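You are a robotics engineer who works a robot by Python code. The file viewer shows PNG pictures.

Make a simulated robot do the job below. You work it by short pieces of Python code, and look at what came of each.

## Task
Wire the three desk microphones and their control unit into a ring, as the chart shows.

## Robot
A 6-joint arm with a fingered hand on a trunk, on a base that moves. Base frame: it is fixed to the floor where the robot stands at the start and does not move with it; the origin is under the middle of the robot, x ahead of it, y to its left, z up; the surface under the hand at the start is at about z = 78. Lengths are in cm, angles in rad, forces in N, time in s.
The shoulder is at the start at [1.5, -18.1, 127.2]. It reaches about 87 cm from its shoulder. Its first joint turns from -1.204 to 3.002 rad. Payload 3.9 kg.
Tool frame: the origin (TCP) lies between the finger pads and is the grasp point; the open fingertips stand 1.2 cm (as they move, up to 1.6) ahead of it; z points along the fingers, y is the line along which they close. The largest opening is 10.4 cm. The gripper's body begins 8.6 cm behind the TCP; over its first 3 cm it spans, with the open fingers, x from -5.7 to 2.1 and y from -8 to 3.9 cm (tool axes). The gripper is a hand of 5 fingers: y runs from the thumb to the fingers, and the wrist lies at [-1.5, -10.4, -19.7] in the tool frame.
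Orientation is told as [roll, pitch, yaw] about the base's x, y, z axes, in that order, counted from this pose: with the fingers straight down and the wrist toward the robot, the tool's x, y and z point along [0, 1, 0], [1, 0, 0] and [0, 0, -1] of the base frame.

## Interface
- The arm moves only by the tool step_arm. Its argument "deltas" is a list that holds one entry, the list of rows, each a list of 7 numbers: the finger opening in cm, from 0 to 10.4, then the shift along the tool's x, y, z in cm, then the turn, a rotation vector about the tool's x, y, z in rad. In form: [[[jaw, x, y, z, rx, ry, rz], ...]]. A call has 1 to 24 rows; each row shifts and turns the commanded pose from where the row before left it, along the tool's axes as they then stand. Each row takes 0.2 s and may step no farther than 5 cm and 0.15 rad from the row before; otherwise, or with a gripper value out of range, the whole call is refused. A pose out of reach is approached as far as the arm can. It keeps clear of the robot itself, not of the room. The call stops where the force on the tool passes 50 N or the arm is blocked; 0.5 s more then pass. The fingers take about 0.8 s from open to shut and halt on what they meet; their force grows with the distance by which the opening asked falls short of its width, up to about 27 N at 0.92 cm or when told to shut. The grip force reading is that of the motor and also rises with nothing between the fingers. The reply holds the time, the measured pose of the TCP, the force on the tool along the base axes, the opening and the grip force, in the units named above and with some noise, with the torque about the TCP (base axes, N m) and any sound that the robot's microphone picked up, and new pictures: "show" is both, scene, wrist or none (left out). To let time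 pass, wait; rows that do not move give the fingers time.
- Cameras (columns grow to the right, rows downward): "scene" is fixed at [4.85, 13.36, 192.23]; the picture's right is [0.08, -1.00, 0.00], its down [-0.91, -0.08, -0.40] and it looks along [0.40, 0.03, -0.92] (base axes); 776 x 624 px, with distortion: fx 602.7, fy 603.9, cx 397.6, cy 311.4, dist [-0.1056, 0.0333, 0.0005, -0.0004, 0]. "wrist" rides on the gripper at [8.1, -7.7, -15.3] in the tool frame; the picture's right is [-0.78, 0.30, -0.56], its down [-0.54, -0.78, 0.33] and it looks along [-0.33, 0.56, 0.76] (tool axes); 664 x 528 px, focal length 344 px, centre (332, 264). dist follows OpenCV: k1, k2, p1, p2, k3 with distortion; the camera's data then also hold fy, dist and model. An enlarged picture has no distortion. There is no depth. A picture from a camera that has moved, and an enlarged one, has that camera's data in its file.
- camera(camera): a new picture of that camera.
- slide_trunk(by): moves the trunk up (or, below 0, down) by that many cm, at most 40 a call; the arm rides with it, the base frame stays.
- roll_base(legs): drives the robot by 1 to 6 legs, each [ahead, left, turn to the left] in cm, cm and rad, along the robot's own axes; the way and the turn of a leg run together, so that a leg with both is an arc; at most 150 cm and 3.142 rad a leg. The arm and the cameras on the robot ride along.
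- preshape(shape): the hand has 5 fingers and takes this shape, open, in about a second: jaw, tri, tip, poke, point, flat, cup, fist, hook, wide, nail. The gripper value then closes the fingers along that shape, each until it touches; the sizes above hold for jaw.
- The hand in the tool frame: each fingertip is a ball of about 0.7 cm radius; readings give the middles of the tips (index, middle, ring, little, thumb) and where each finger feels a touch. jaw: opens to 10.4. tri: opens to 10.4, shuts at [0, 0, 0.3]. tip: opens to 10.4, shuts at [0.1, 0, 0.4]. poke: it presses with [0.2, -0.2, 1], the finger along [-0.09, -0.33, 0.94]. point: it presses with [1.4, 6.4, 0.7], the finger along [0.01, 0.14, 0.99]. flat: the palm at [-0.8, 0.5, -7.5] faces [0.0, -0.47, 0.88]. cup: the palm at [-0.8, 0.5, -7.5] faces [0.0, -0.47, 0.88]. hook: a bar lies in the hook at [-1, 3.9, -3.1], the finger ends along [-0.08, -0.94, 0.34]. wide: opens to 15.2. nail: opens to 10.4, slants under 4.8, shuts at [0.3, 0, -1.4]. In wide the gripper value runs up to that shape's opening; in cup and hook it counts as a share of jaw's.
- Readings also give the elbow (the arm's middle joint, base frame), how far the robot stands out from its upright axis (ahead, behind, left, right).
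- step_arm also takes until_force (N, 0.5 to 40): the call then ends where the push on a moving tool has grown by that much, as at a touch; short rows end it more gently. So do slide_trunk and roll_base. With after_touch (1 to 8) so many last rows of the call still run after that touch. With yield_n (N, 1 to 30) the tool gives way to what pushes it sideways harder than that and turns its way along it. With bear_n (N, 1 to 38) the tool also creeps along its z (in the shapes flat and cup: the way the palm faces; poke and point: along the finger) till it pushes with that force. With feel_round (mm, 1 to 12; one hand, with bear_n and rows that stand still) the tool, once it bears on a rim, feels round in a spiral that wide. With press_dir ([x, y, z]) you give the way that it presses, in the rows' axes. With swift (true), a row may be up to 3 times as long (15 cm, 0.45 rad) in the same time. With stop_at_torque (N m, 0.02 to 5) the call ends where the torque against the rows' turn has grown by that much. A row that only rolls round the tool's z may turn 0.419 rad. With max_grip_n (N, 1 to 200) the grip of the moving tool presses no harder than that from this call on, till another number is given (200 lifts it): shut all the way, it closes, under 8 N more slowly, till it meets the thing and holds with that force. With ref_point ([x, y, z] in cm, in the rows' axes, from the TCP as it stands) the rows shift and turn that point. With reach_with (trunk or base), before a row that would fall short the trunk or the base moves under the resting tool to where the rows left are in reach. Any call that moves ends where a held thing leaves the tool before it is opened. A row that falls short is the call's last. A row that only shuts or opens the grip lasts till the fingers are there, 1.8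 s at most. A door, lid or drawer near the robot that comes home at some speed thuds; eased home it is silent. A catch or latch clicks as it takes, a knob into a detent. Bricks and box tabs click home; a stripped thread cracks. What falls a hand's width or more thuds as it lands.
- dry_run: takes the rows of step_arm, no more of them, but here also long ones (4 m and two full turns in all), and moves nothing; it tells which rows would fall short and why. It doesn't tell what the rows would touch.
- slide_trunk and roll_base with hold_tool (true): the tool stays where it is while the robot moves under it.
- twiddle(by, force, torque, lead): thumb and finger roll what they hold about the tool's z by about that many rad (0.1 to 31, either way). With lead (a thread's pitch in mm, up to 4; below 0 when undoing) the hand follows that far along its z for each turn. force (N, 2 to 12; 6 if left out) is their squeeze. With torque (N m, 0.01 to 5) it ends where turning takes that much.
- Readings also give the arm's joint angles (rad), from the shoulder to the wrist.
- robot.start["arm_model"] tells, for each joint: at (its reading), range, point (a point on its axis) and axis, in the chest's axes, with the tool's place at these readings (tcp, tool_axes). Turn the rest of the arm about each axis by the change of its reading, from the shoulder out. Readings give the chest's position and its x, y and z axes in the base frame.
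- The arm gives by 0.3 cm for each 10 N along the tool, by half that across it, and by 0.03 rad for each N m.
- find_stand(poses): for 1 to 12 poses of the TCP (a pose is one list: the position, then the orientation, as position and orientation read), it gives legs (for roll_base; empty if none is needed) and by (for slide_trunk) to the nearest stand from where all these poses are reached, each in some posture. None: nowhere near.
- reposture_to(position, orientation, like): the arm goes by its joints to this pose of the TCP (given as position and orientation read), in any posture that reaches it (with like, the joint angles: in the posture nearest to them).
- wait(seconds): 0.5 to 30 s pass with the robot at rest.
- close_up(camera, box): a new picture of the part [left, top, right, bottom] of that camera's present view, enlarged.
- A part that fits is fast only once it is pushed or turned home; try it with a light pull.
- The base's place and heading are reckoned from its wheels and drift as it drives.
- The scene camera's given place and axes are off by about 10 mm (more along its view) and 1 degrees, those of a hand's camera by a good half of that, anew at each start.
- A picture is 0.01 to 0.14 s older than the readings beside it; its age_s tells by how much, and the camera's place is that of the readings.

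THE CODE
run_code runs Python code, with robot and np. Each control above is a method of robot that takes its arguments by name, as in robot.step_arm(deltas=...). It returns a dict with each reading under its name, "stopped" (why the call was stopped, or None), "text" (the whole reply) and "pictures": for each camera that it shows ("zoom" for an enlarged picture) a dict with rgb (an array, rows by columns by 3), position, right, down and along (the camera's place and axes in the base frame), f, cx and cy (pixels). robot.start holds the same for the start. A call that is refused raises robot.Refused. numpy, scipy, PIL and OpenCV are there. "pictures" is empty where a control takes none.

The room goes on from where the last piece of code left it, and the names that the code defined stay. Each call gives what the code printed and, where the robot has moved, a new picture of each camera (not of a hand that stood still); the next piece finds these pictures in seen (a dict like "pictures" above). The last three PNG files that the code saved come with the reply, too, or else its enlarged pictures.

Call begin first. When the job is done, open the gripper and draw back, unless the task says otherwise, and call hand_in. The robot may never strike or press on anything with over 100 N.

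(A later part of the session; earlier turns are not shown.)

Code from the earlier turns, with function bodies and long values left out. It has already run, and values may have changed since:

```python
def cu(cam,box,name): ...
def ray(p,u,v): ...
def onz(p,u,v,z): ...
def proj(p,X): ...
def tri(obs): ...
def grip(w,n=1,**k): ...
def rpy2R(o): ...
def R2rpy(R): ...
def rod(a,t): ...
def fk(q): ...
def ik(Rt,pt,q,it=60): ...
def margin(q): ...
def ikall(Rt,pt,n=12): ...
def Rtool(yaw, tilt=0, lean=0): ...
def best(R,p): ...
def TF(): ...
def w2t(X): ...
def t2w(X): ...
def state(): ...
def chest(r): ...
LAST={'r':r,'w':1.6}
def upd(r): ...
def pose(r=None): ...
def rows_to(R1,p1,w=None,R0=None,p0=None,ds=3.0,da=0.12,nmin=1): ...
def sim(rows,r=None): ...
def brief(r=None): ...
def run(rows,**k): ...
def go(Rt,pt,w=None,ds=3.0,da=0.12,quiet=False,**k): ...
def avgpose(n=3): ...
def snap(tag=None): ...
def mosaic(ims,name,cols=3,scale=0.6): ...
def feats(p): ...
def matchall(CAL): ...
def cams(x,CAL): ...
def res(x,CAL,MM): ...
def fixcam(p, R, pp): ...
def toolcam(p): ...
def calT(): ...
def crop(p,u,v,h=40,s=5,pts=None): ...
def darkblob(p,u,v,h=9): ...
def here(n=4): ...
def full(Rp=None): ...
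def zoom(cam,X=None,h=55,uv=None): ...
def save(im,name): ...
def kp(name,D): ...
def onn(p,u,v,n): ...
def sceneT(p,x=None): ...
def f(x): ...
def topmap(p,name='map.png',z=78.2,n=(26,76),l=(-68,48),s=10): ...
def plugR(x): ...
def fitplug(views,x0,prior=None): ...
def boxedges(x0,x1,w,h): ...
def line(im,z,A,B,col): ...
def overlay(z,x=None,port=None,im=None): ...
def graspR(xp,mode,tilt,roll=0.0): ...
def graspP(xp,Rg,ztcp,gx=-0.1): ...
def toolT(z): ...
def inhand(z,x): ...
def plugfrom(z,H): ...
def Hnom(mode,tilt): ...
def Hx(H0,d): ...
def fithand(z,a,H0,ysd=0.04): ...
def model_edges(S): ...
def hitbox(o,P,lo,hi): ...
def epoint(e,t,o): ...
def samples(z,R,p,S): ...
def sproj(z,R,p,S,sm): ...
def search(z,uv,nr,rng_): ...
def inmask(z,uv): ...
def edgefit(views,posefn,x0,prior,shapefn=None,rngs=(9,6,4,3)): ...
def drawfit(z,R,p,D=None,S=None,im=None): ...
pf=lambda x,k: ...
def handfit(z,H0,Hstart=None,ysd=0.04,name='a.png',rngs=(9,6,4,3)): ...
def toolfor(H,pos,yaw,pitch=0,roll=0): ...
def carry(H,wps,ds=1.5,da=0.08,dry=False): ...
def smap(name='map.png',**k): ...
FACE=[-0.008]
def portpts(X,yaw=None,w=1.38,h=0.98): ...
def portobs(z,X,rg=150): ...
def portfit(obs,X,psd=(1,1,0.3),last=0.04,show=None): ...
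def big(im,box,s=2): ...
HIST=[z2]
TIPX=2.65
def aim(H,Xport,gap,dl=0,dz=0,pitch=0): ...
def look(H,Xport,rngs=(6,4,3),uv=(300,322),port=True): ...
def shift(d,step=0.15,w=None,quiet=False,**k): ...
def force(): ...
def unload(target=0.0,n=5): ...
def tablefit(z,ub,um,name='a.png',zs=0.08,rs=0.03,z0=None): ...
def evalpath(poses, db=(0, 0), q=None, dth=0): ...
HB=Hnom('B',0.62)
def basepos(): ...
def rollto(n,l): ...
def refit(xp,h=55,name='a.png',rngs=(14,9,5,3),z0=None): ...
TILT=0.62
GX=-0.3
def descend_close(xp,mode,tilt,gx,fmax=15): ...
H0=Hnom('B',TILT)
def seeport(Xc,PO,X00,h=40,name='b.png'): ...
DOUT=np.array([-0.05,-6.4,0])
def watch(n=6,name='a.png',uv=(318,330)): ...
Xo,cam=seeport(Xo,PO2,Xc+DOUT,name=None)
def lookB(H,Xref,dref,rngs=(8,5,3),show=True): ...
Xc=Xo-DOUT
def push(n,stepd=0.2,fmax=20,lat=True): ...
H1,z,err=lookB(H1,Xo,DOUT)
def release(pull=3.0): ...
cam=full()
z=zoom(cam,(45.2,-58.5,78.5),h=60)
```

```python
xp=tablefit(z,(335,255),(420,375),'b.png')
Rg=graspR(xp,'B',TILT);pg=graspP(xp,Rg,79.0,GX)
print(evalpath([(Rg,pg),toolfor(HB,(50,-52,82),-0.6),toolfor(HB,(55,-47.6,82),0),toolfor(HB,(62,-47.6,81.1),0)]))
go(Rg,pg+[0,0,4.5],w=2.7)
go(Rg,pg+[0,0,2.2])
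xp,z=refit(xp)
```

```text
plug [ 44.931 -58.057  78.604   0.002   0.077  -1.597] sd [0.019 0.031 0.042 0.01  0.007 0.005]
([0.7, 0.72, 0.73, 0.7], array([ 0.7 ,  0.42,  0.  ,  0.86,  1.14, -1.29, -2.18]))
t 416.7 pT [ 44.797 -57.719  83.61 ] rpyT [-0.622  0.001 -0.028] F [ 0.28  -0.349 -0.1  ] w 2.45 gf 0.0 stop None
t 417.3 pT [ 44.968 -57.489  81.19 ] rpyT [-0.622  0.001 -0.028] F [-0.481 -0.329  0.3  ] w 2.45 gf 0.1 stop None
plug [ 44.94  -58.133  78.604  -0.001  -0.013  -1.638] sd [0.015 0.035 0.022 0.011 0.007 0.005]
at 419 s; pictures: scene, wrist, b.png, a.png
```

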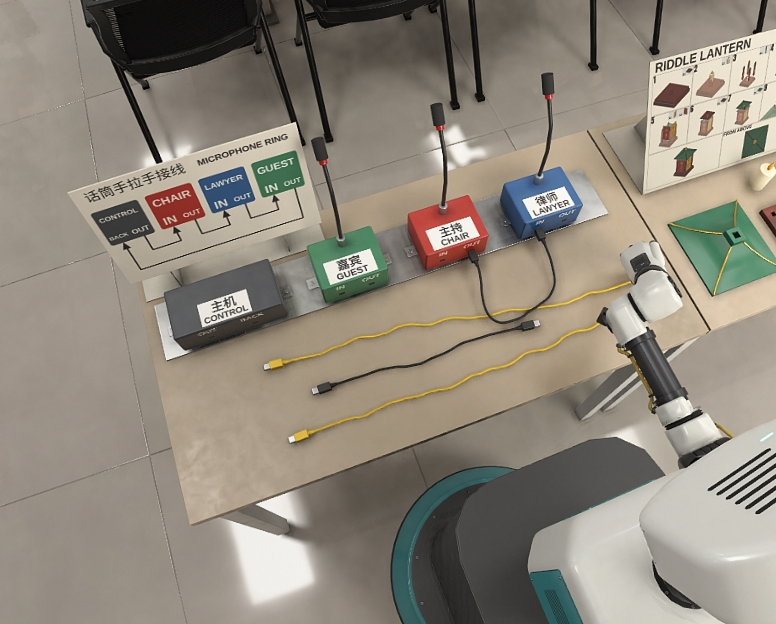

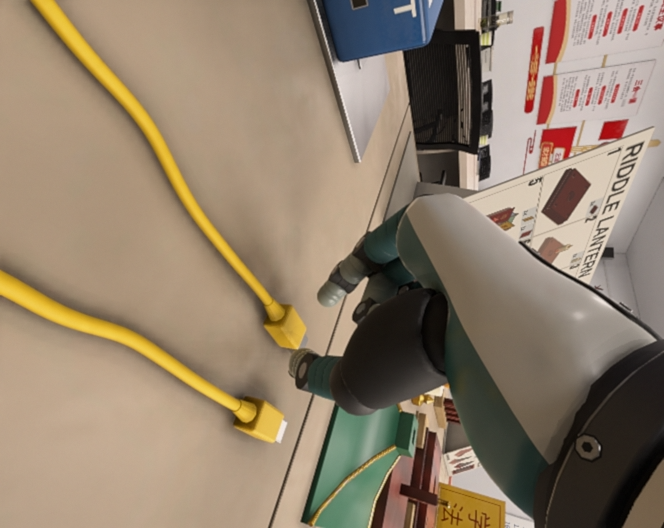

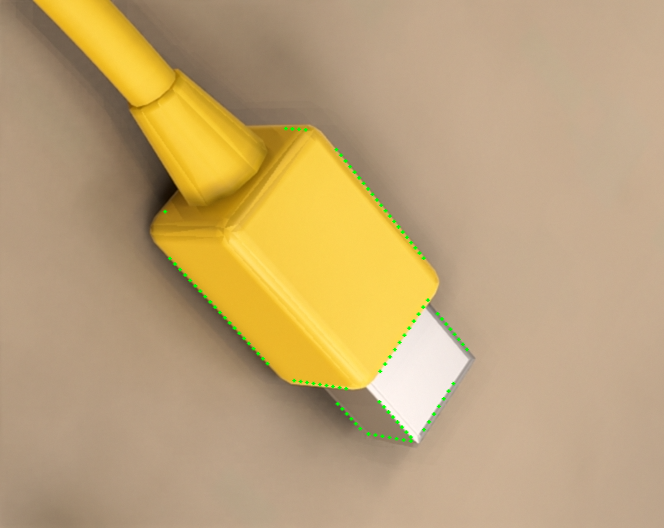

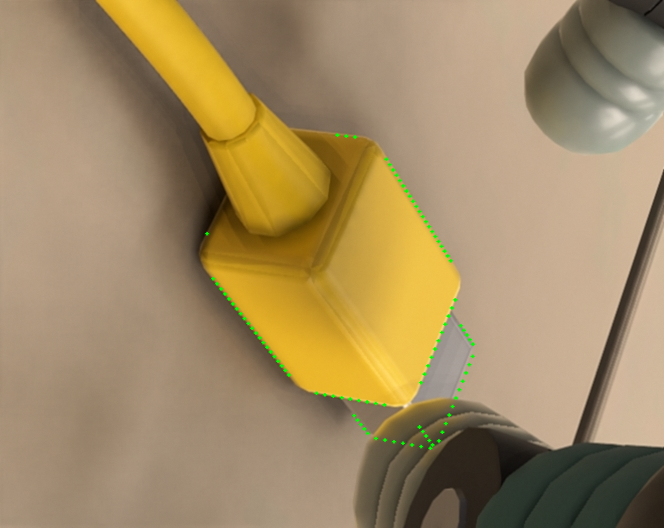

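```python
def pick(xp,mode,tilt,gx,lift=2.0):
    Rg=graspR(xp,mode,tilt);pg=graspP(xp,Rg,79.0,gx)
    go(Rg,pg+[0,0,1.5],quiet=True)
    r=go(Rg,pg-[0,0,0.25],ds=0.15,until_force=3)
    R,p=here(1)
    if w2t(p)[2]>79.4:
        r=go(Rg,pg-[0,0,0.25],ds=0.1,until_force=3)
    r=run([[0,0,0,0,0,0,0]]*2,max_grip_n=8);brief()
    shift((0,0,lift),step=0.5)
def hold(f=27):
    r=run([[0,0,0,0,0,0,0]]*2,max_grip_n=f);brief();print(r['fingertips'][0],r['fingertips'][4])
pick(xp,'B',TILT,-0.45)
hold(15)
cam=full();z=zoom(cam,uv=(314,328),h=45);H=handfit(z,H0,(H0[0],np.array([0.1,-0.03,0.68])),rngs=(14,9,5,3),ysd=0.05);print(H[1])
```

```text
t 423.4 pT [ 44.968 -57.633  79.25 ] rpyT [-0.62   0.001 -0.072] F [ 0.015 -0.447  0.3  ] w 3.03 gf 0.0 stop stopped in row 11: the force on the tool changed by as much as was asked; the commanded pose now lies on the row's line, as far along as the tool got
    stopped in row 11 : the force on the tool changed by as much as was asked; the commanded pose now lies on the row's line, as far along as the tool got
t 424.7 pT [ 45.016 -57.6    79.22 ] rpyT [-0.62   0.001 -0.072] F [0.444 0.248 1.52 ] w 1.72 gf 5.1 stop stopped in row 1: the held thing left the tool; the commanded pose is now the measured one
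    touch : [[0.07, 0.95, 0.46], None, None, None, [0.03, -0.78, 0.25]]
    stopped in row 1 : the held thing left the tool; the commanded pose is now the measured one
t 426.1 pT [ 45.115 -57.601  81.04 ] rpyT [-0.62   0.003 -0.07 ] F [-0.072  0.803 -0.9  ] w 1.62 gf 5.1 stop None
    touch : [[0.08, 0.83, 0.37], None, None, None, [0.03, -0.78, 0.27]]
t 427.0 pT [ 45.119 -57.592  81.02 ] rpyT [-0.62   0.002 -0.072] F [-0.094  0.131 -0.21 ] w 1.43 gf 12.7 stop None
    touch : [[0.12, 0.82, 0.42], None, None, None, [-0.02, -0.8, 0.18]]
[0.13, 1.31, 0.38] [0.03, -1.32, 0.2]
inhand d [ 0.273  0.066  0.006 -0.055 -0.049  0.006] sd [0.045 0.024 0.024 0.015 0.006 0.006] tip [-2.333  0.083  2.218]
[-0.103  0.066  0.786]
at 429 s; pictures: scene, wrist, a.png
```

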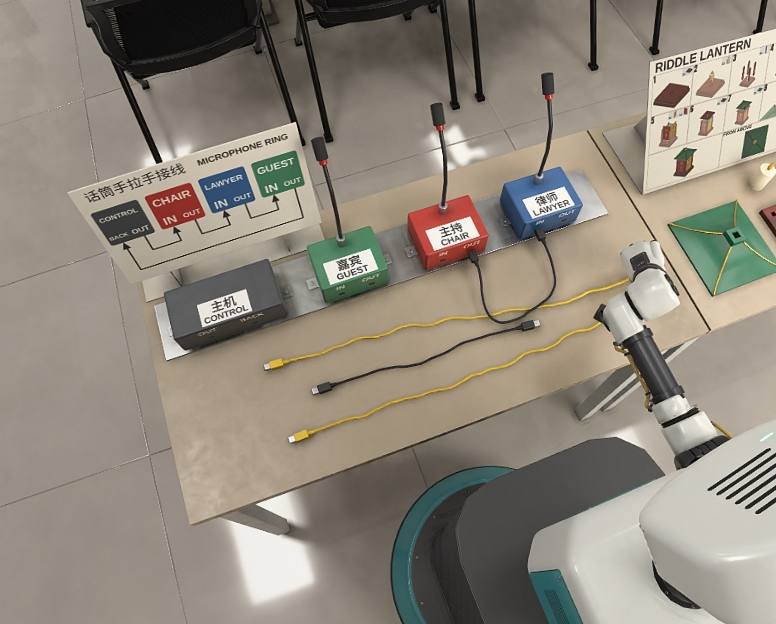

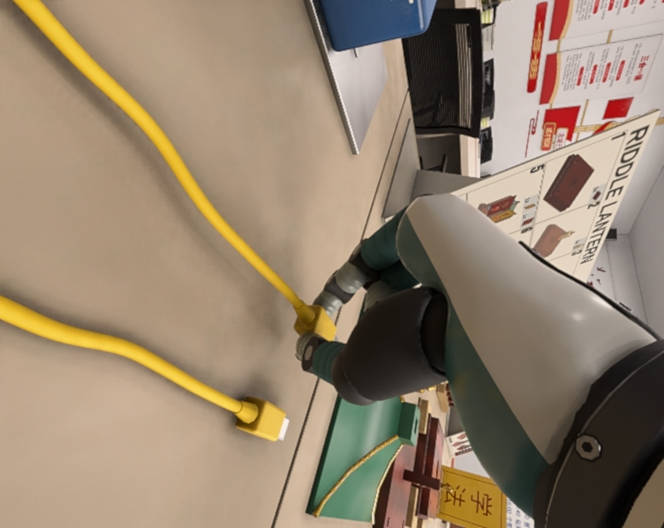

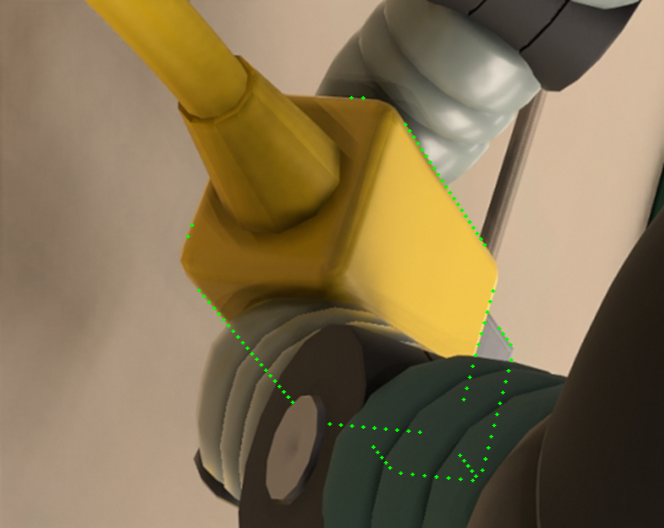

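```python
Xc=Xo.copy();print(Xc)
carry(H,[(47,-57,81,-1.2),(51.5,-54,81.3,-0.5),(55,-49,81.2,0),aim(H,Xc,2.0)],ds=1,da=0.06)
def lookB2(H,Xt,rngs=(8,5,3),name='a.png'):
    cam=full();z=zoom(cam,uv=(316,329),h=45);HIST.append(z);Hn=handfit(z,H0,H,rngs=rngs,ysd=0.05,name=None);xp=plugfrom(z,Hn)
    tip=xp[:3]+plugR(xp)[:,0]*TIPX;print('plug',xp,'tip-port',tip-Xt)
    save(big(overlay(z,port=Xt,im=drawfit(z,plugR(xp),xp[:3])),(0,0,664,528),1.4),name);return Hn,z,tip-Xt
H,z,err=lookB2(H,Xc,rngs=(12,8,5,3),name='b.png')
carry(H,[aim(H,Xc,0.6)],ds=0.5,da=0.03)
H,z,err=lookB2(H,Xc)
```

```text
[ 62.585 -47.595  81.134]
sim (True, 0.67, 0.09, array([ 0.5 ,  0.49,  0.  ,  1.15,  1.25, -1.33, -1.99])) 33
t 436.7 pT [ 57.475 -47.537  81.94 ] rpyT [-0.572 -0.058  1.56 ] F [ 0.526 -1.011  0.   ] w 1.32 gf 15.2 stop None
    touch : [[0.0, 0.93, 0.24], None, None, None, [0.0, -0.66, 0.15]]
inhand d [ 0.223  0.058  0.038 -0.053 -0.066 -0.001] sd [0.043 0.023 0.024 0.015 0.007 0.006] tip [-2.335  0.054  2.125]
plug [ 57.973 -47.434  81.373   0.005  -0.018  -0.013] tip-port [-1.963  0.127  0.287]
sim (True, 0.65, 0.04, array([ 0.59,  0.46,  0.  ,  1.03,  1.21, -1.35, -2.04])) 3
t 440.4 pT [ 58.697 -47.8    81.53 ] rpyT [-0.556 -0.052  1.558] F [ 0.42  -0.523 -0.2  ] w 1.33 gf 15.0 stop None
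    touch : [[0.0, 0.91, 0.38], None, None, None, [-0.06, -0.67, 0.24]]
inhand d [ 0.207  0.055  0.043 -0.052 -0.066 -0.005] sd [0.043 0.023 0.023 0.015 0.006 0.005] tip [-2.325  0.041  2.111]
plug [ 59.147 -47.723  80.971  -0.     -0.002  -0.018] tip-port [-0.789 -0.176 -0.158]
at 442 s; pictures: scene, wrist, b.png, a.png
```

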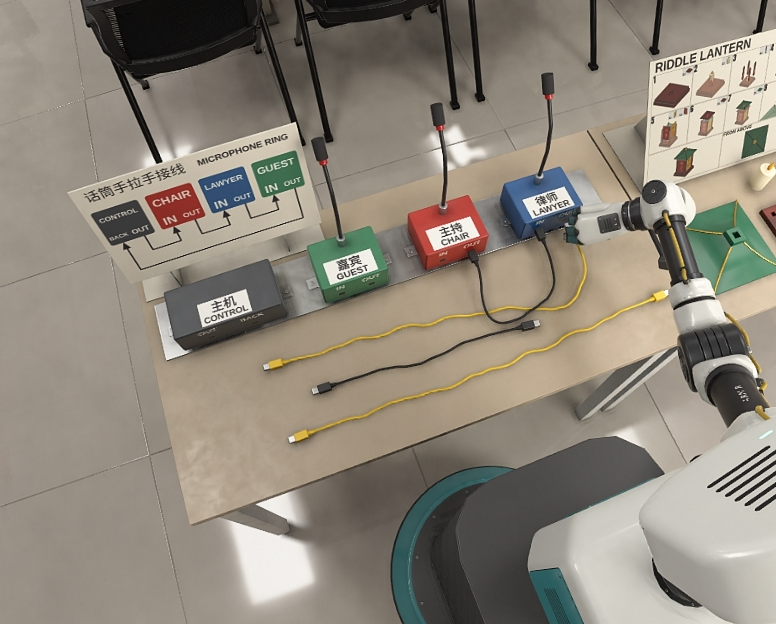

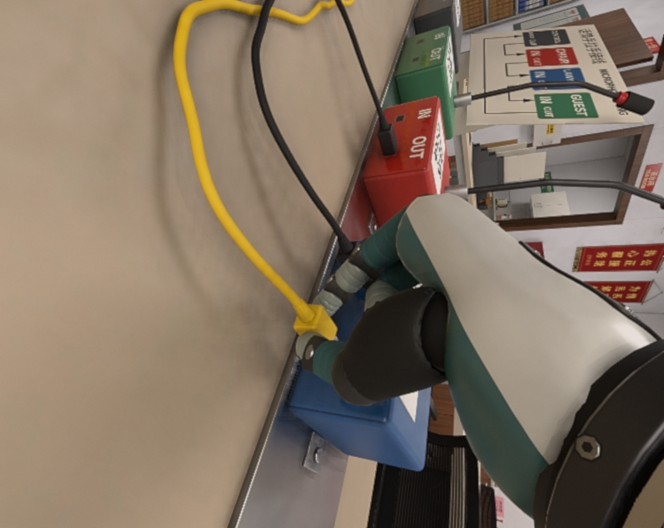

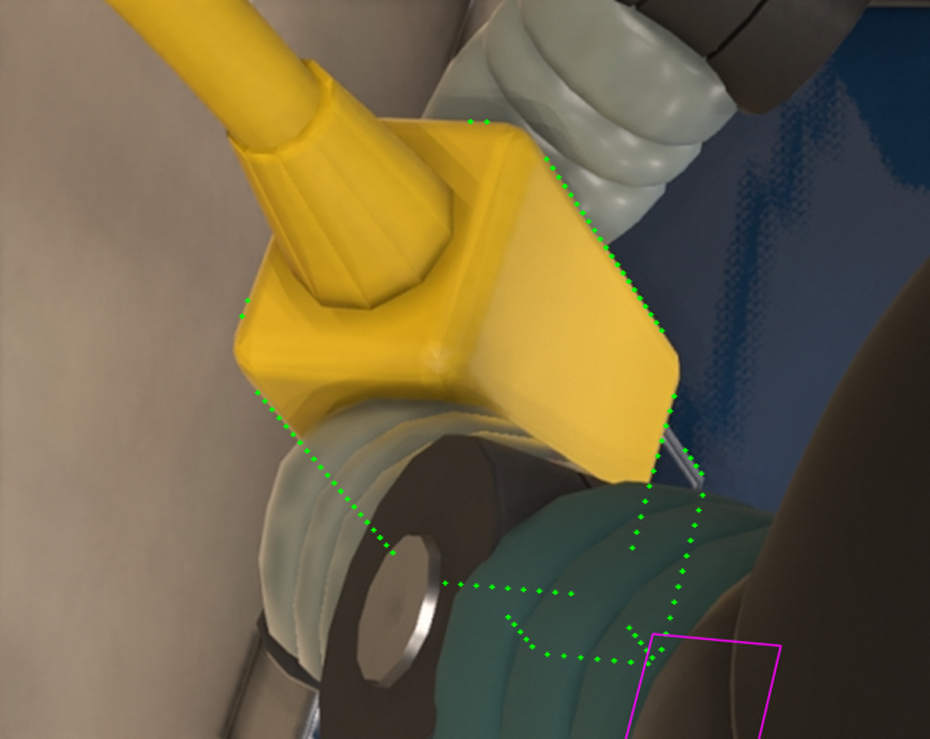

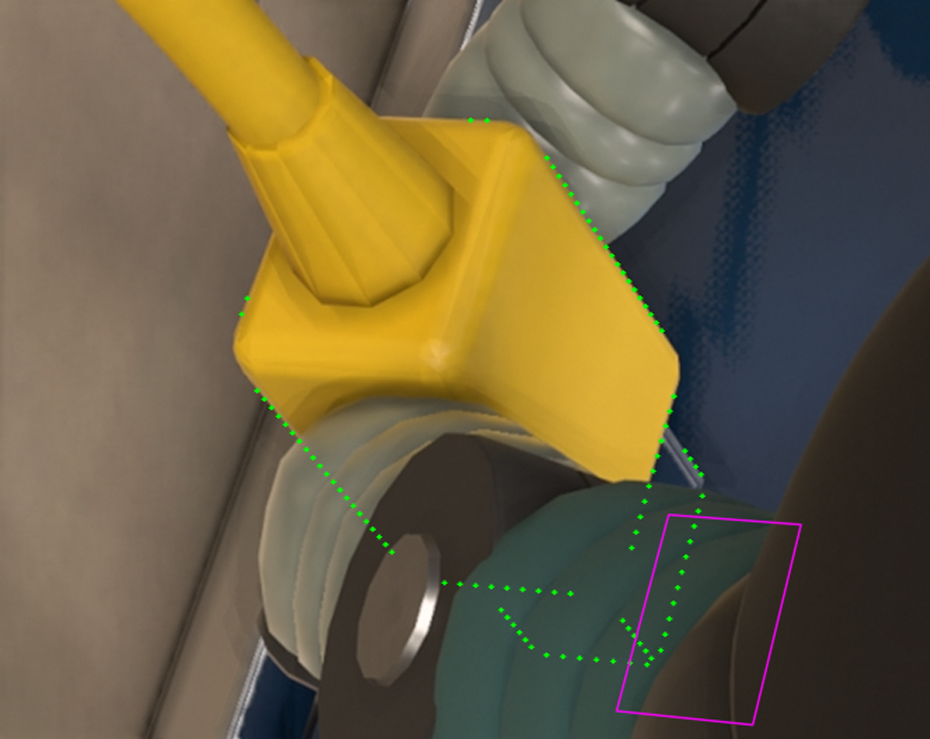

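```python
r=shift((0.55,0.12,0.11),step=0.1,until_force=3)
H,z,err=lookB2(H,Xc)
```

```text
t 444.0 pT [ 59.185 -47.551  81.8  ] rpyT [-0.556 -0.052  1.558] F [-0.083 -0.182 -0.2  ] w 1.33 gf 14.8 stop None
    touch : [[0.0, 0.88, 0.43], None, None, None, [0.01, -0.71, 0.17]]
inhand d [ 0.216  0.061  0.038 -0.048 -0.066 -0.005] sd [0.042 0.022 0.023 0.015 0.006 0.005] tip [-2.329  0.046  2.12 ]
plug [ 59.643 -47.469  81.237   0.003  -0.002  -0.018] tip-port [-0.292  0.078  0.108]
at 446 s; pictures: scene, wrist, a.png
```

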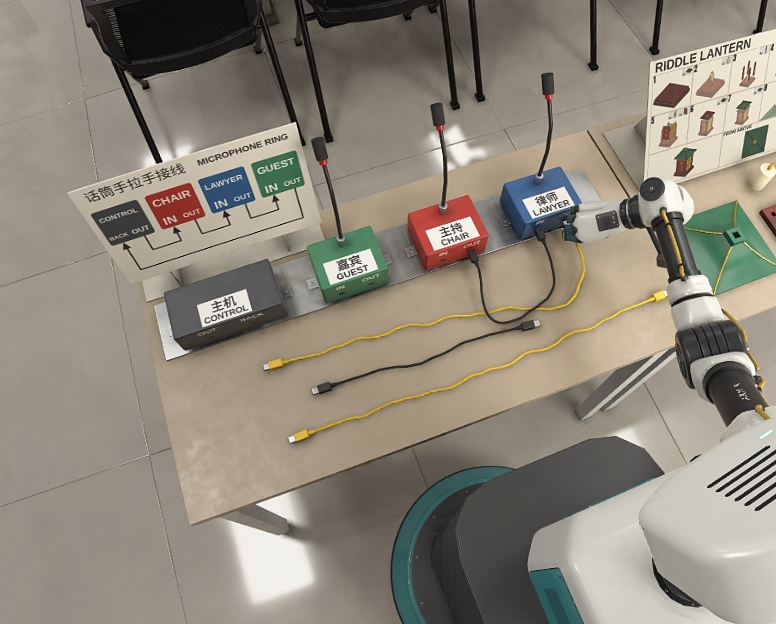

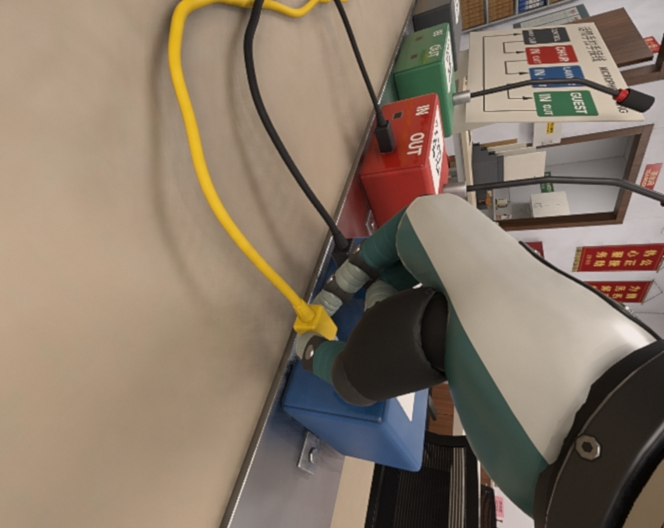

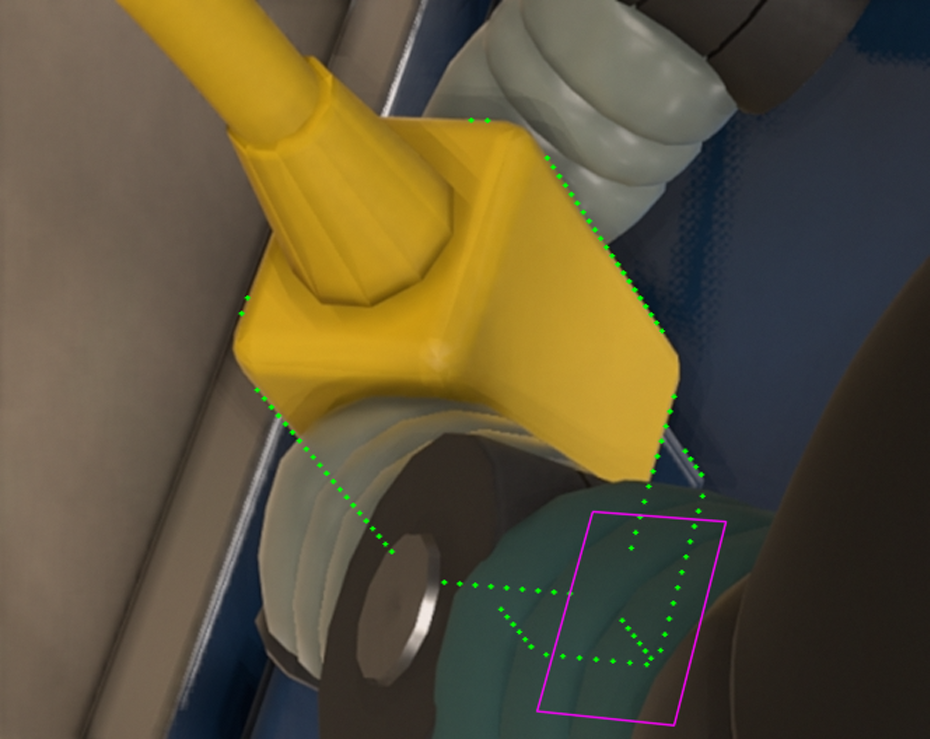

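```python
r=shift((0.7,-0.03,-0.04),step=0.1,until_force=4);print(force())
H1,z,err=lookB2(H,Xc)
```

```text
t 448.0 pT [ 59.949 -47.638  81.85 ] rpyT [-0.551 -0.052  1.559] F [-3.178  0.027 -1.   ] w 1.33 gf 14.7 stop None
    touch : [[0.12, 0.92, 0.41], None, None, None, [0.16, -0.73, 0.19]]
[-2.651  0.049  0.13 ]
inhand d [ 0.144  0.049  0.05  -0.051 -0.057 -0.015] sd [0.041 0.022 0.023 0.015 0.006 0.006] tip [-2.264  0.011  2.09 ]
plug [ 60.33  -47.55   81.28   -0.      0.013  -0.026] tip-port [ 0.393 -0.023  0.112]
at 451 s; pictures: scene, wrist, a.png
```

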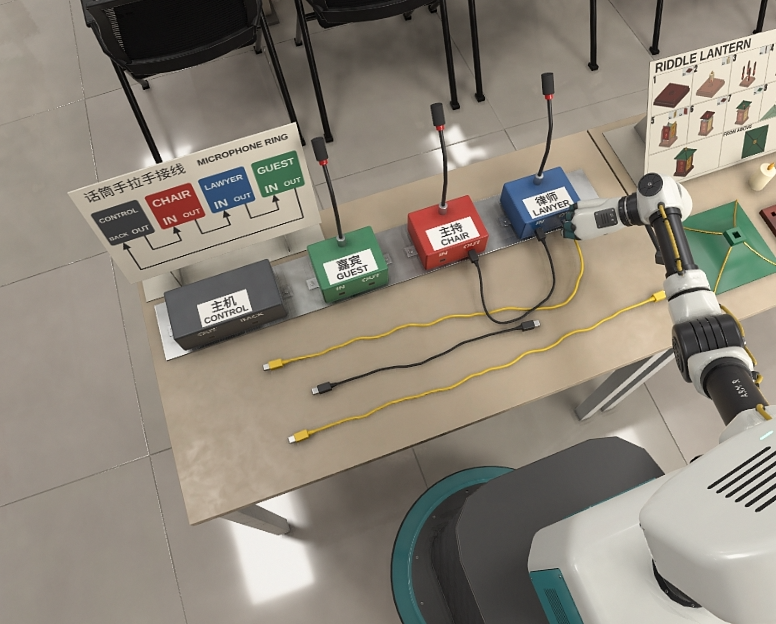

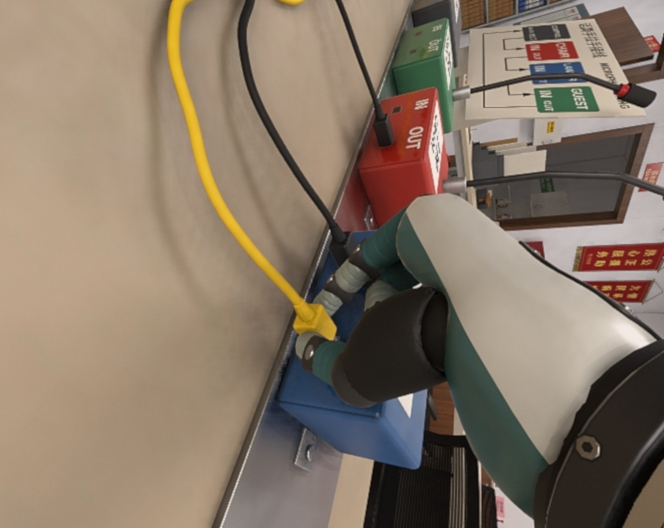

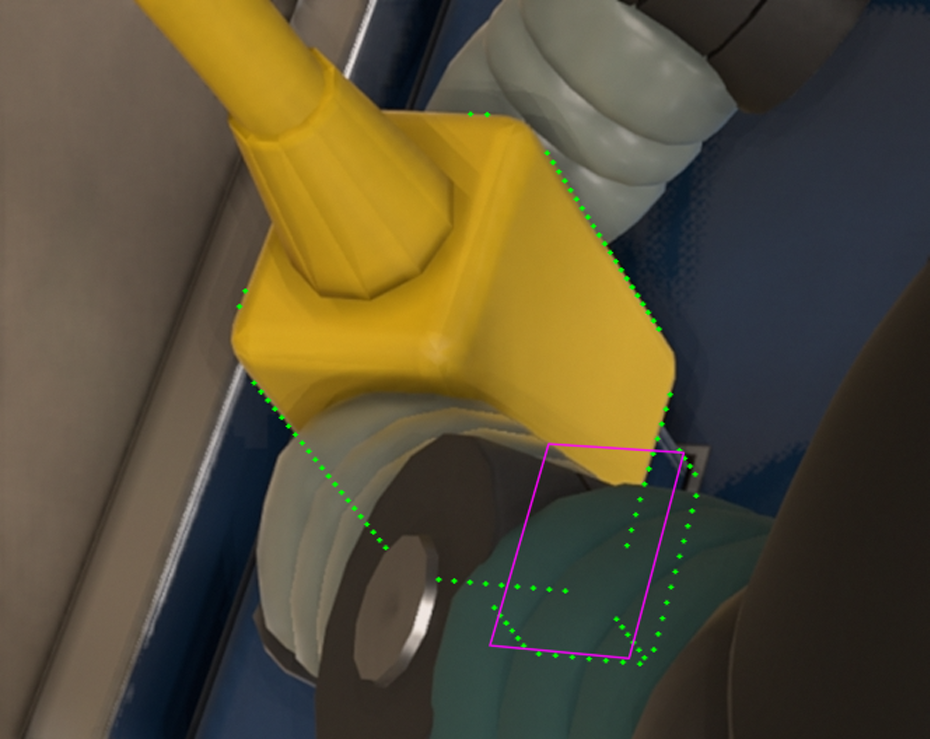

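```python
hold(25)
res_=push(10,fmax=19);print(res_)
H1,z,err=lookB2(H1,Xc);brief()
```

```text
t 451.4 pT [ 59.971 -47.637  81.84 ] rpyT [-0.551 -0.052  1.559] F [-2.769  0.104  0.01 ] w 1.3 gf 24.9 stop None
    touch : [[0.11, 0.88, 0.23], None, None, None, [0.05, -0.6, 0.19]]
[0.13, 1.31, 0.38] [-0.01, -1.15, 0.23]
  p [ 59.96 -47.68  81.93] F [-4.2 -0.8  0.1] gf 24.6 w 1.26 [0.13, 1.31, 0.38] [-0.02, -1.11, 0.15] [0, 4] None 
  p [ 60.3  -47.54  81.77] F [-4.5 -0.4  0.2] gf 25.0 w 1.25 [0.13, 1.31, 0.38] [-0.02, -1.11, 0.15] [0, 4] None 
  p [ 60.26 -47.55  81.8 ] F [-6.2  0.7  0.4] gf 25.1 w 1.24 [0.13, 1.31, 0.38] [0.11, -1.09, 0.21] [0, 4] None 
  p [ 60.52 -47.71  81.79] F [-8.6  1.   0.6] gf 25.3 w 1.25 [0.13, 1.31, 0.38] [0.11, -1.09, 0.21] [0, 4] None 
  p [ 60.56 -47.7   81.77] F [-10.8   1.    0.8] gf 25.0 w 1.25 [0.13, 1.31, 0.38] [0.11, -1.09, 0.21] [0, 4] None 
  p [ 60.93 -47.73  81.67] F [-9.2 -0.2  0.4] gf 25.2 w 1.2 [0.18, 1.33, 0.38] [0.02, -1.11, 0.15] [0, 4] snap 
snap
inhand d [ 0.074  0.07   0.021 -0.077 -0.049  0.003] sd [0.045 0.024 0.025 0.014 0.007 0.006] tip [-2.179  0.079  2.09 ]
plug [ 61.231 -47.615  81.079  -0.029   0.022  -0.007] tip-port [ 1.295 -0.038 -0.112]
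t 463.8 pT [ 60.931 -47.703  81.66 ] rpyT [-0.549 -0.048  1.56 ] F [-8.871  0.592 -0.01 ] w 1.24 gf 25.2 stop None
    touch : [[0.06, 0.91, 0.32], None, None, None, [0.11, -0.73, 0.21]]
at 464 s; pictures: scene, wrist, a.png
```

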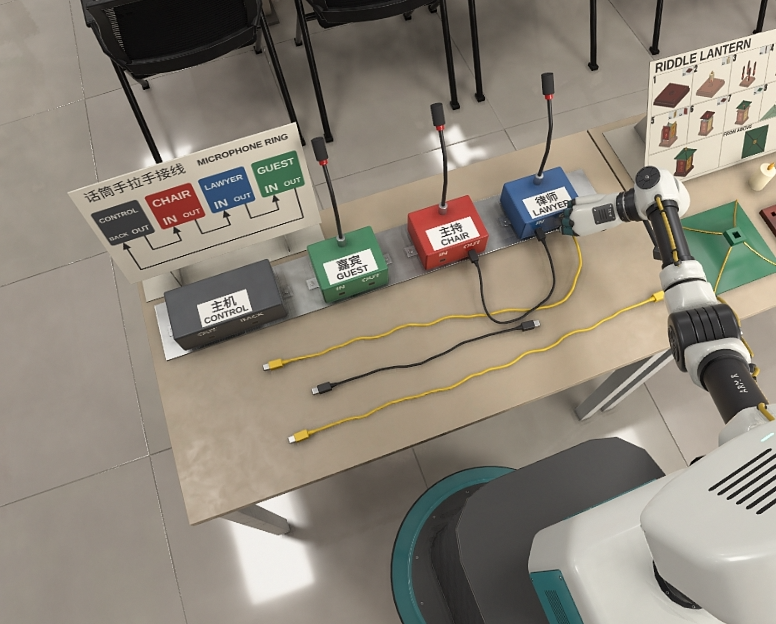

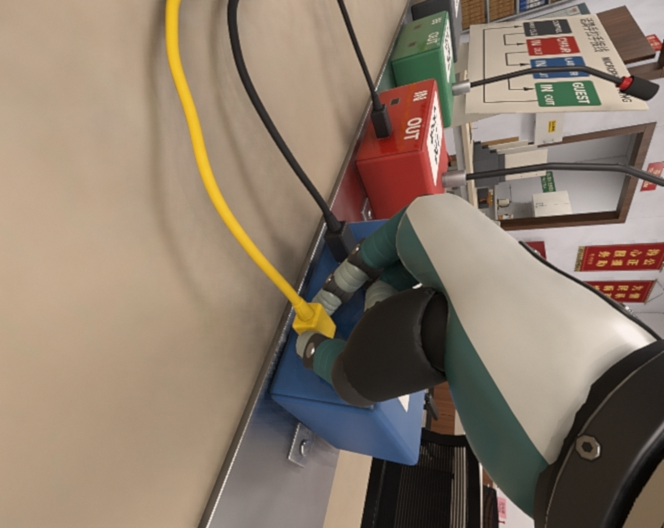

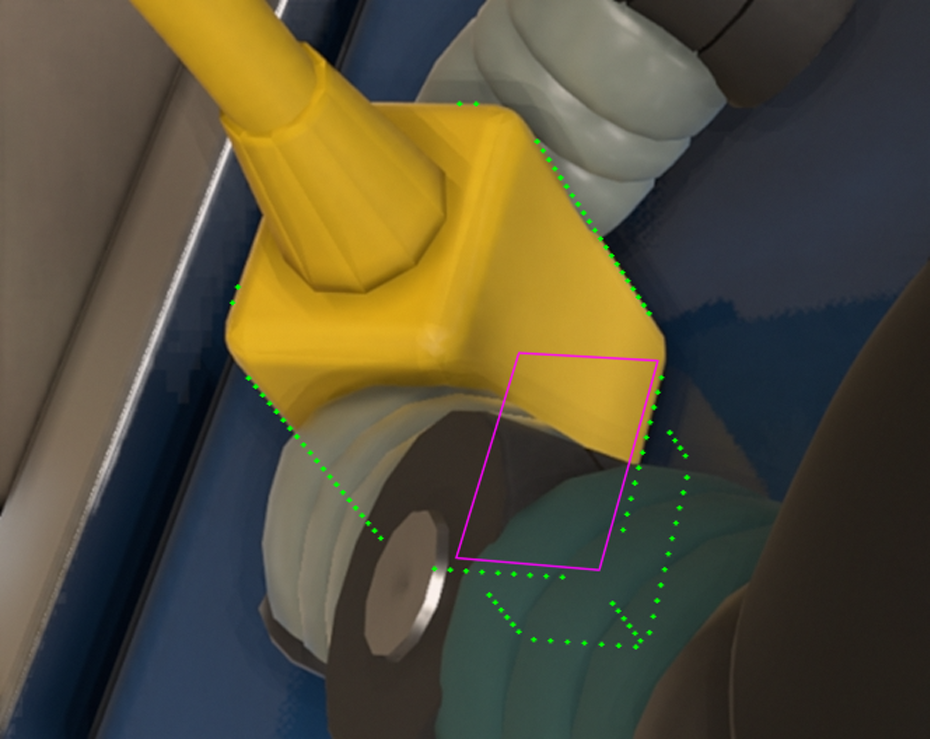

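```python
release()
go(Rtool(0.6,-0.2),(50,-52,90))
cam=full();z=zoom(cam,(61.5,-44.5,81),h=90);save(z,'b.png')
go(Rtool(0,0.3),(46,-47,92))
rollto(0,54)
go(Rtool(0,0.4),(50,14,87))
cam=full();z=zoom(cam,(54.8,19.7,78.5),h=55);save(z,'a.png');smap()
```

```text
F [-8.8 -0.1  0.2]
  F [-3.8 -0.1 -0.4]
  F [-0.7 -0.9 -1.8]
  F [ 2.3 -0.8 -1. ]
pull test: moved [-0.22 -0.02  0.03]
  F [ 2.6 -0.7 -1.1]
  F [ 2.8 -0.7 -1.2]
  F [ 1.6 -1.6 -0.3]
t 474.3 pT [ 60.837 -47.836  81.71 ] rpyT [-0.557 -0.051  1.56 ] F [-0.061 -0.06   0.13 ] w 2.99 gf 0.0 stop None
t 477.1 pT [ 55.645 -47.666  88.69 ] rpyT [-0.556 -0.049  1.558] F [-0.023  0.67   0.7  ] w 2.99 gf 0.1 stop None
t 479.4 pT [ 49.909 -52.186  89.82 ] rpyT [-0.201 -0.007  0.603] F [ 0.587 -0.159 -0.3  ] w 3.0 gf 0.1 stop None
t 483.7 pT [ 45.953 -46.874  92.12 ] rpyT [ 0.302  0.002 -0.005] F [-0.223 -0.008 -0.2  ] w 3.0 gf 0.0 stop None
t 487.6 pT [45.04  19.334 91.9  ] rpyT [ 0.304  0.004 -0.005] F [-0.235 -0.992 -0.4  ] w 3.0 gf 0.1 stop None
base (array([ 0.112, 53.57 ]), -0.007000000000000006)
t 488.8 pT [49.883 14.231 87.23 ] rpyT [ 0.398  0.003 -0.002] F [ 0.663  0.246 -0.2  ] w 3.0 gf 0.1 stop None
at 491 s; pictures: scene, wrist, b.png, a.png, map.png
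```

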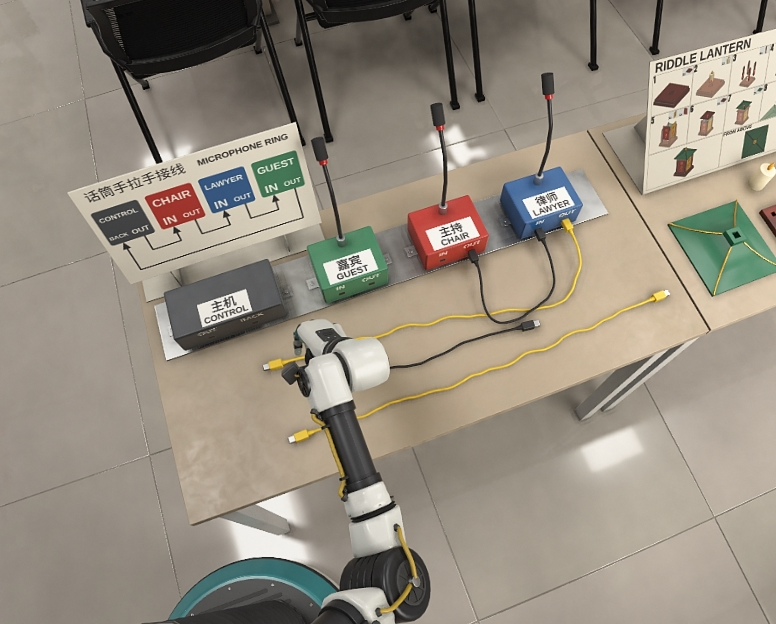

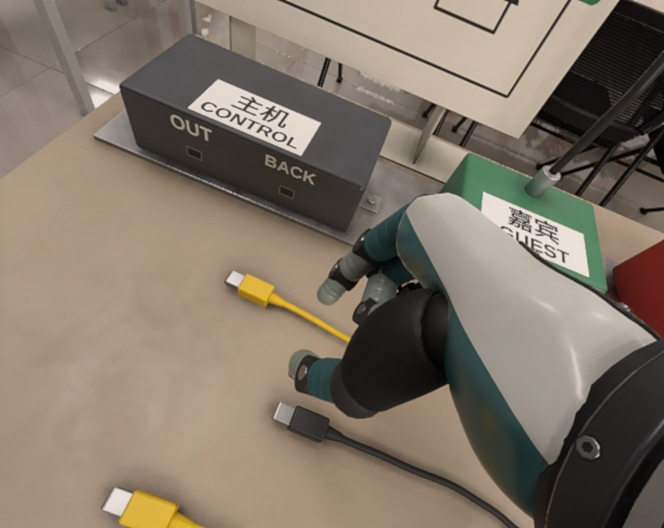

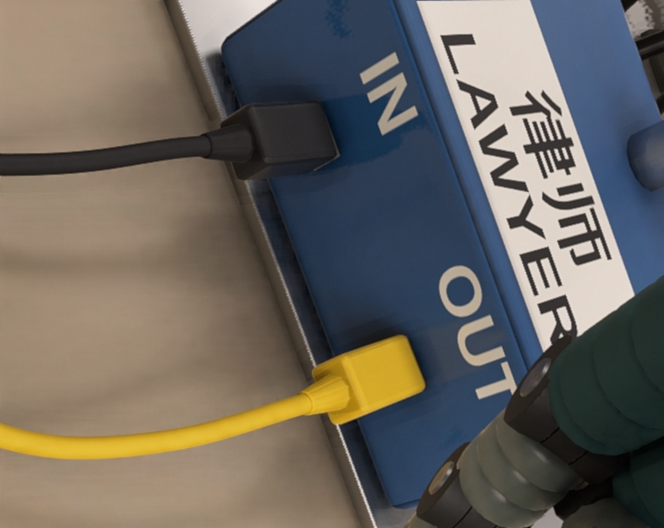

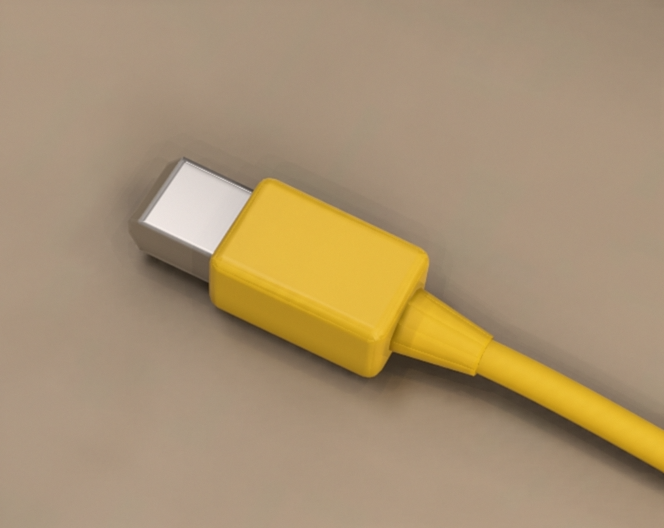

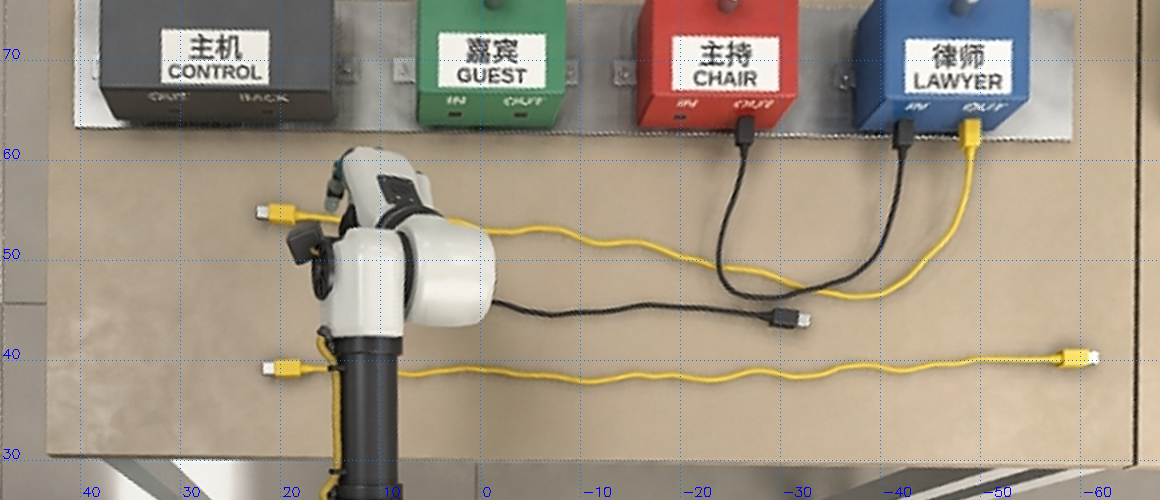

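```python
xp=tablefit(z,(322,255),(196,205),'b.png')
XB=onn(cam,287,191,63.1);XO=onn(cam,195,153,63.2);print(XB,XO)
XB=onz(cam,287,191,81.15);XO=onz(cam,195,153,81.15);print(XB,XO)
POB=[portobs(zoom(cam,XB,40),XB,100)];XB,_=portfit(POB,XB,psd=(1,1,.1));XB0=XB.copy()
POO=[portobs(zoom(cam,XO,40),XO,100)];XO,_=portfit(POO,XO,psd=(1,1,.1));XO0=XO.copy()
TA=0.45;HA=Hnom('A',TA)
Rg=graspR(xp,'A',TA);pg=graspP(xp,Rg,79.0,-0.3)
go(Rg,pg+[0,0,4.5],w=2.7)
go(Rg,pg+[0,0,2.2])
xp,z=refit(xp)
cam=full();zb=zoom(cam,XB,40);POB.append(portobs(zb,XB,100));XB,Xl=portfit(POB,XB0,psd=(1,1,.1));save(overlay(zb,port=Xl),'b.png')
zb=zoom(cam,XO,40);POO.append(portobs(zb,XO,100));XO,Xl=portfit(POO,XO0,psd=(1,1,.1));save(overlay(zb,port=Xl),'c.png')
```

```text
plug [54.564 19.759 78.41   0.049  0.082  1.466] sd [0.028 0.014 0.059 0.013 0.013 0.006]
[63.1   20.83  81.717] [63.2   29.632 81.654]
[63.617 20.962 81.15 ] [63.66  29.942 81.15 ]
port [63.495 20.949 81.119] sd [0.087 0.045 0.084] view offs [-0. -0. -0.] res 0.25
port [63.609 29.975 81.12 ] sd [0.09  0.068 0.086] view offs [-0.  0. -0.] res 0.27
t 492.1 pT [54.686 19.234 83.51 ] rpyT [ 0.448  0.001 -0.107] F [-0.223 -0.008  0.7  ] w 2.76 gf 0.0 stop None
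t 492.7 pT [54.441 19.346 81.21 ] rpyT [ 0.448  0.    -0.105] F [-0.307 -0.189  0.1  ] w 2.77 gf 0.0 stop None
plug [54.587 19.641 78.582  0.059  0.     1.497] sd [0.015 0.005 0.033 0.01  0.014 0.006]
port [63.54  20.892 81.162] sd [0.082 0.062 0.071] view offs [-0.05  0.05 -0.04  0.06 -0.05  0.06] res 0.25
port [63.68  29.942 81.152] sd [0.107 0.051 0.066] view offs [-0.08  0.03 -0.03  0.08 -0.03  0.04] res 0.3
at 497 s; pictures: scene, wrist, a.png, b.png, c.png
```

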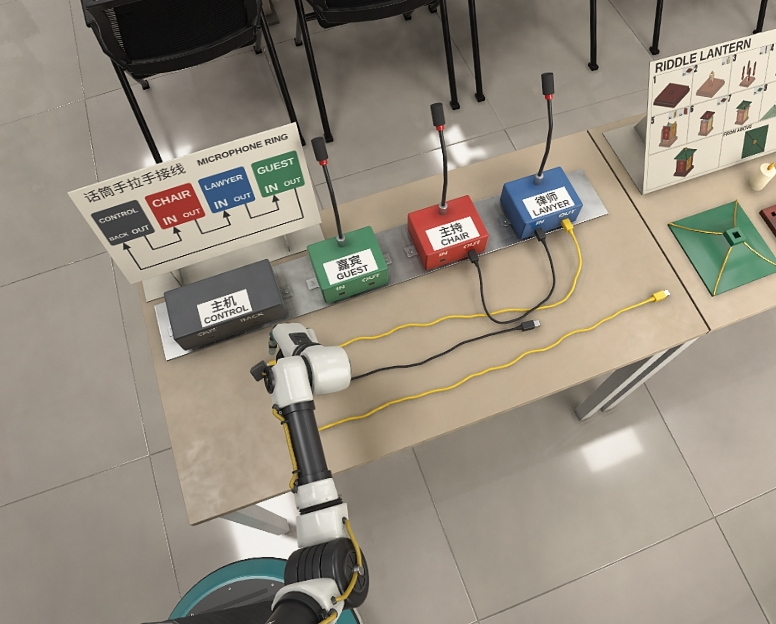

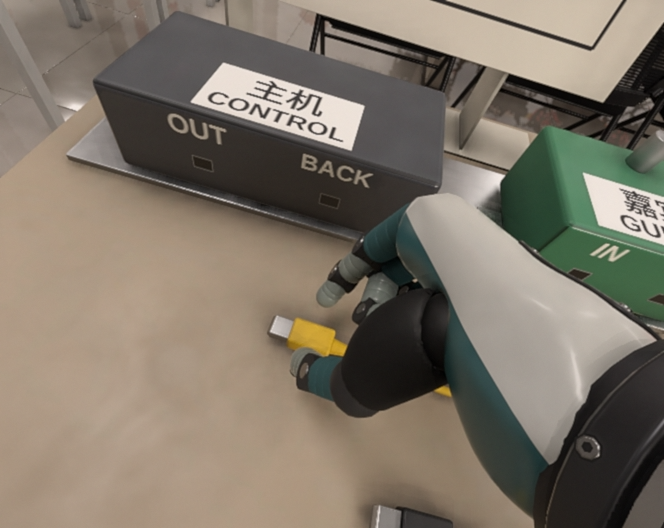

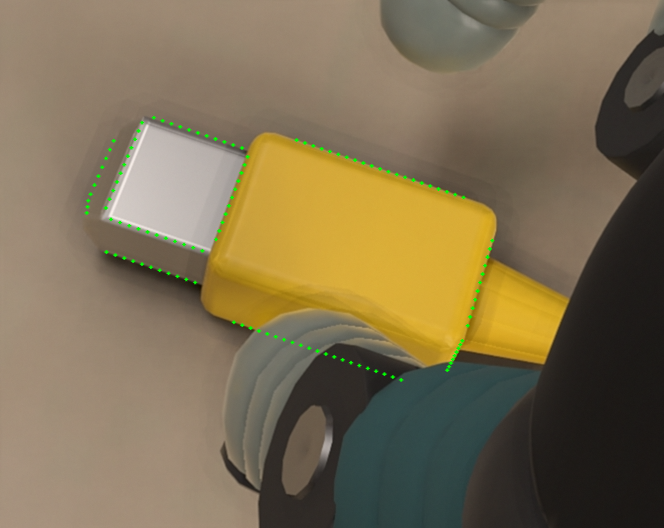

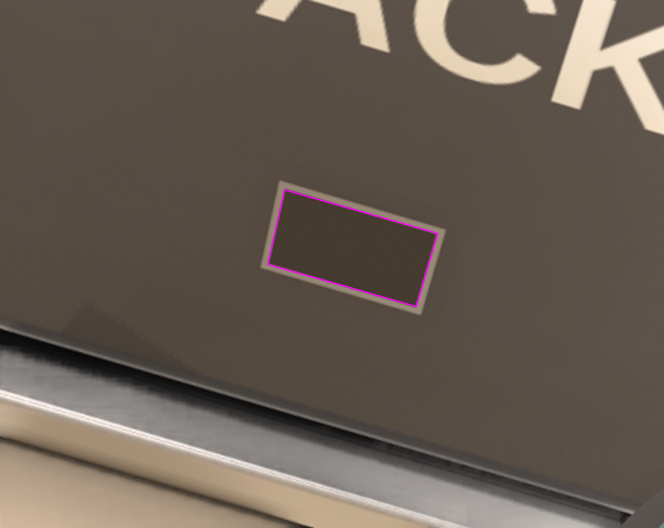

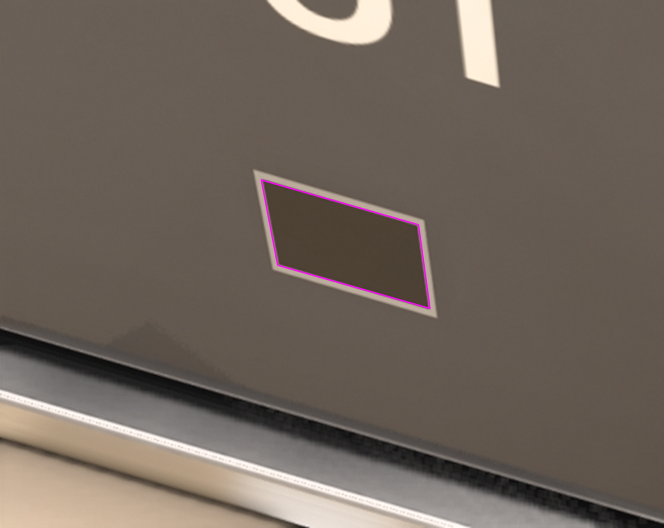

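```python
FACE[0]=-0.013
pick(xp,'A',TA,-0.3,lift=1.0)
hold(15)
H=(HA[0],HA[1]+HA[0]@[0.2,0,0])
carry(H,[(54,17,79.6,1.85),(53.5,9.5,79.6,1.95)],ds=0.8,da=0.05)
smap()
```

```text
t 500.3 pT [54.614 19.245 79.3  ] rpyT [ 0.449  0.004 -0.072] F [-0.042 -0.091  0.2  ] w 2.79 gf 0.1 stop stopped in row 11: the force on the tool changed by as much as was asked; the commanded pose now lies on the row's line, as far along as the tool got
    stopped in row 11 : the force on the tool changed by as much as was asked; the commanded pose now lies on the row's line, as far along as the tool got
t 502.6 pT [54.619 19.254 79.3  ] rpyT [ 0.449  0.004 -0.072] F [ 0.098 -0.243  0.31 ] w 1.25 gf 4.0 stop None
    touch : [[0.11, 0.67, 0.35], None, None, None, [-0.02, -0.92, 0.3]]
t 503.4 pT [54.657 19.313 80.07 ] rpyT [ 0.449  0.003 -0.075] F [0.621 0.155 0.   ] w 1.2 gf 3.6 stop None
    touch : [[0.07, 0.69, 0.36], None, None, None, [0.03, -0.85, 0.33]]
t 504.2 pT [54.688 19.31  80.07 ] rpyT [ 0.448  0.003 -0.072] F [ 0.374  0.048 -0.24 ] w 1.17 gf 6.7 stop None
    touch : [[0.07, 0.69, 0.38], None, None, None, [0.0, -0.88, 0.32]]
[0.07, 1.13, 0.38] [-0.01, -1.54, 0.25]
sim (False, 0.0, 0.24, array([ 1.11,  0.55,  0.  ,  0.03,  1.07, -1.31, -1.14])) 18
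Traceback (most recent call last):
  File "code73", line 6, in <module>
    carry(H,[(54,17,79.6,1.85),(53.5,9.5,79.6,1.95)],ds=0.8,da=0.05)
    ~~~~~^^^^^^^^^^^^^^^^^^^^^^^^^^^^^^^^^^^^^^^^^^^^^^^^^^^^^^^^^^^
  File "code26", line 10, in carry
    if not s[0] or s[1]<0.04 or s[2]>0.7: raise RuntimeError('plan')
                                          ^^^^^^^^^^^^^^^^^^^^^^^^^^
RuntimeError: plan
at 504 s; pictures: scene, wrist
```

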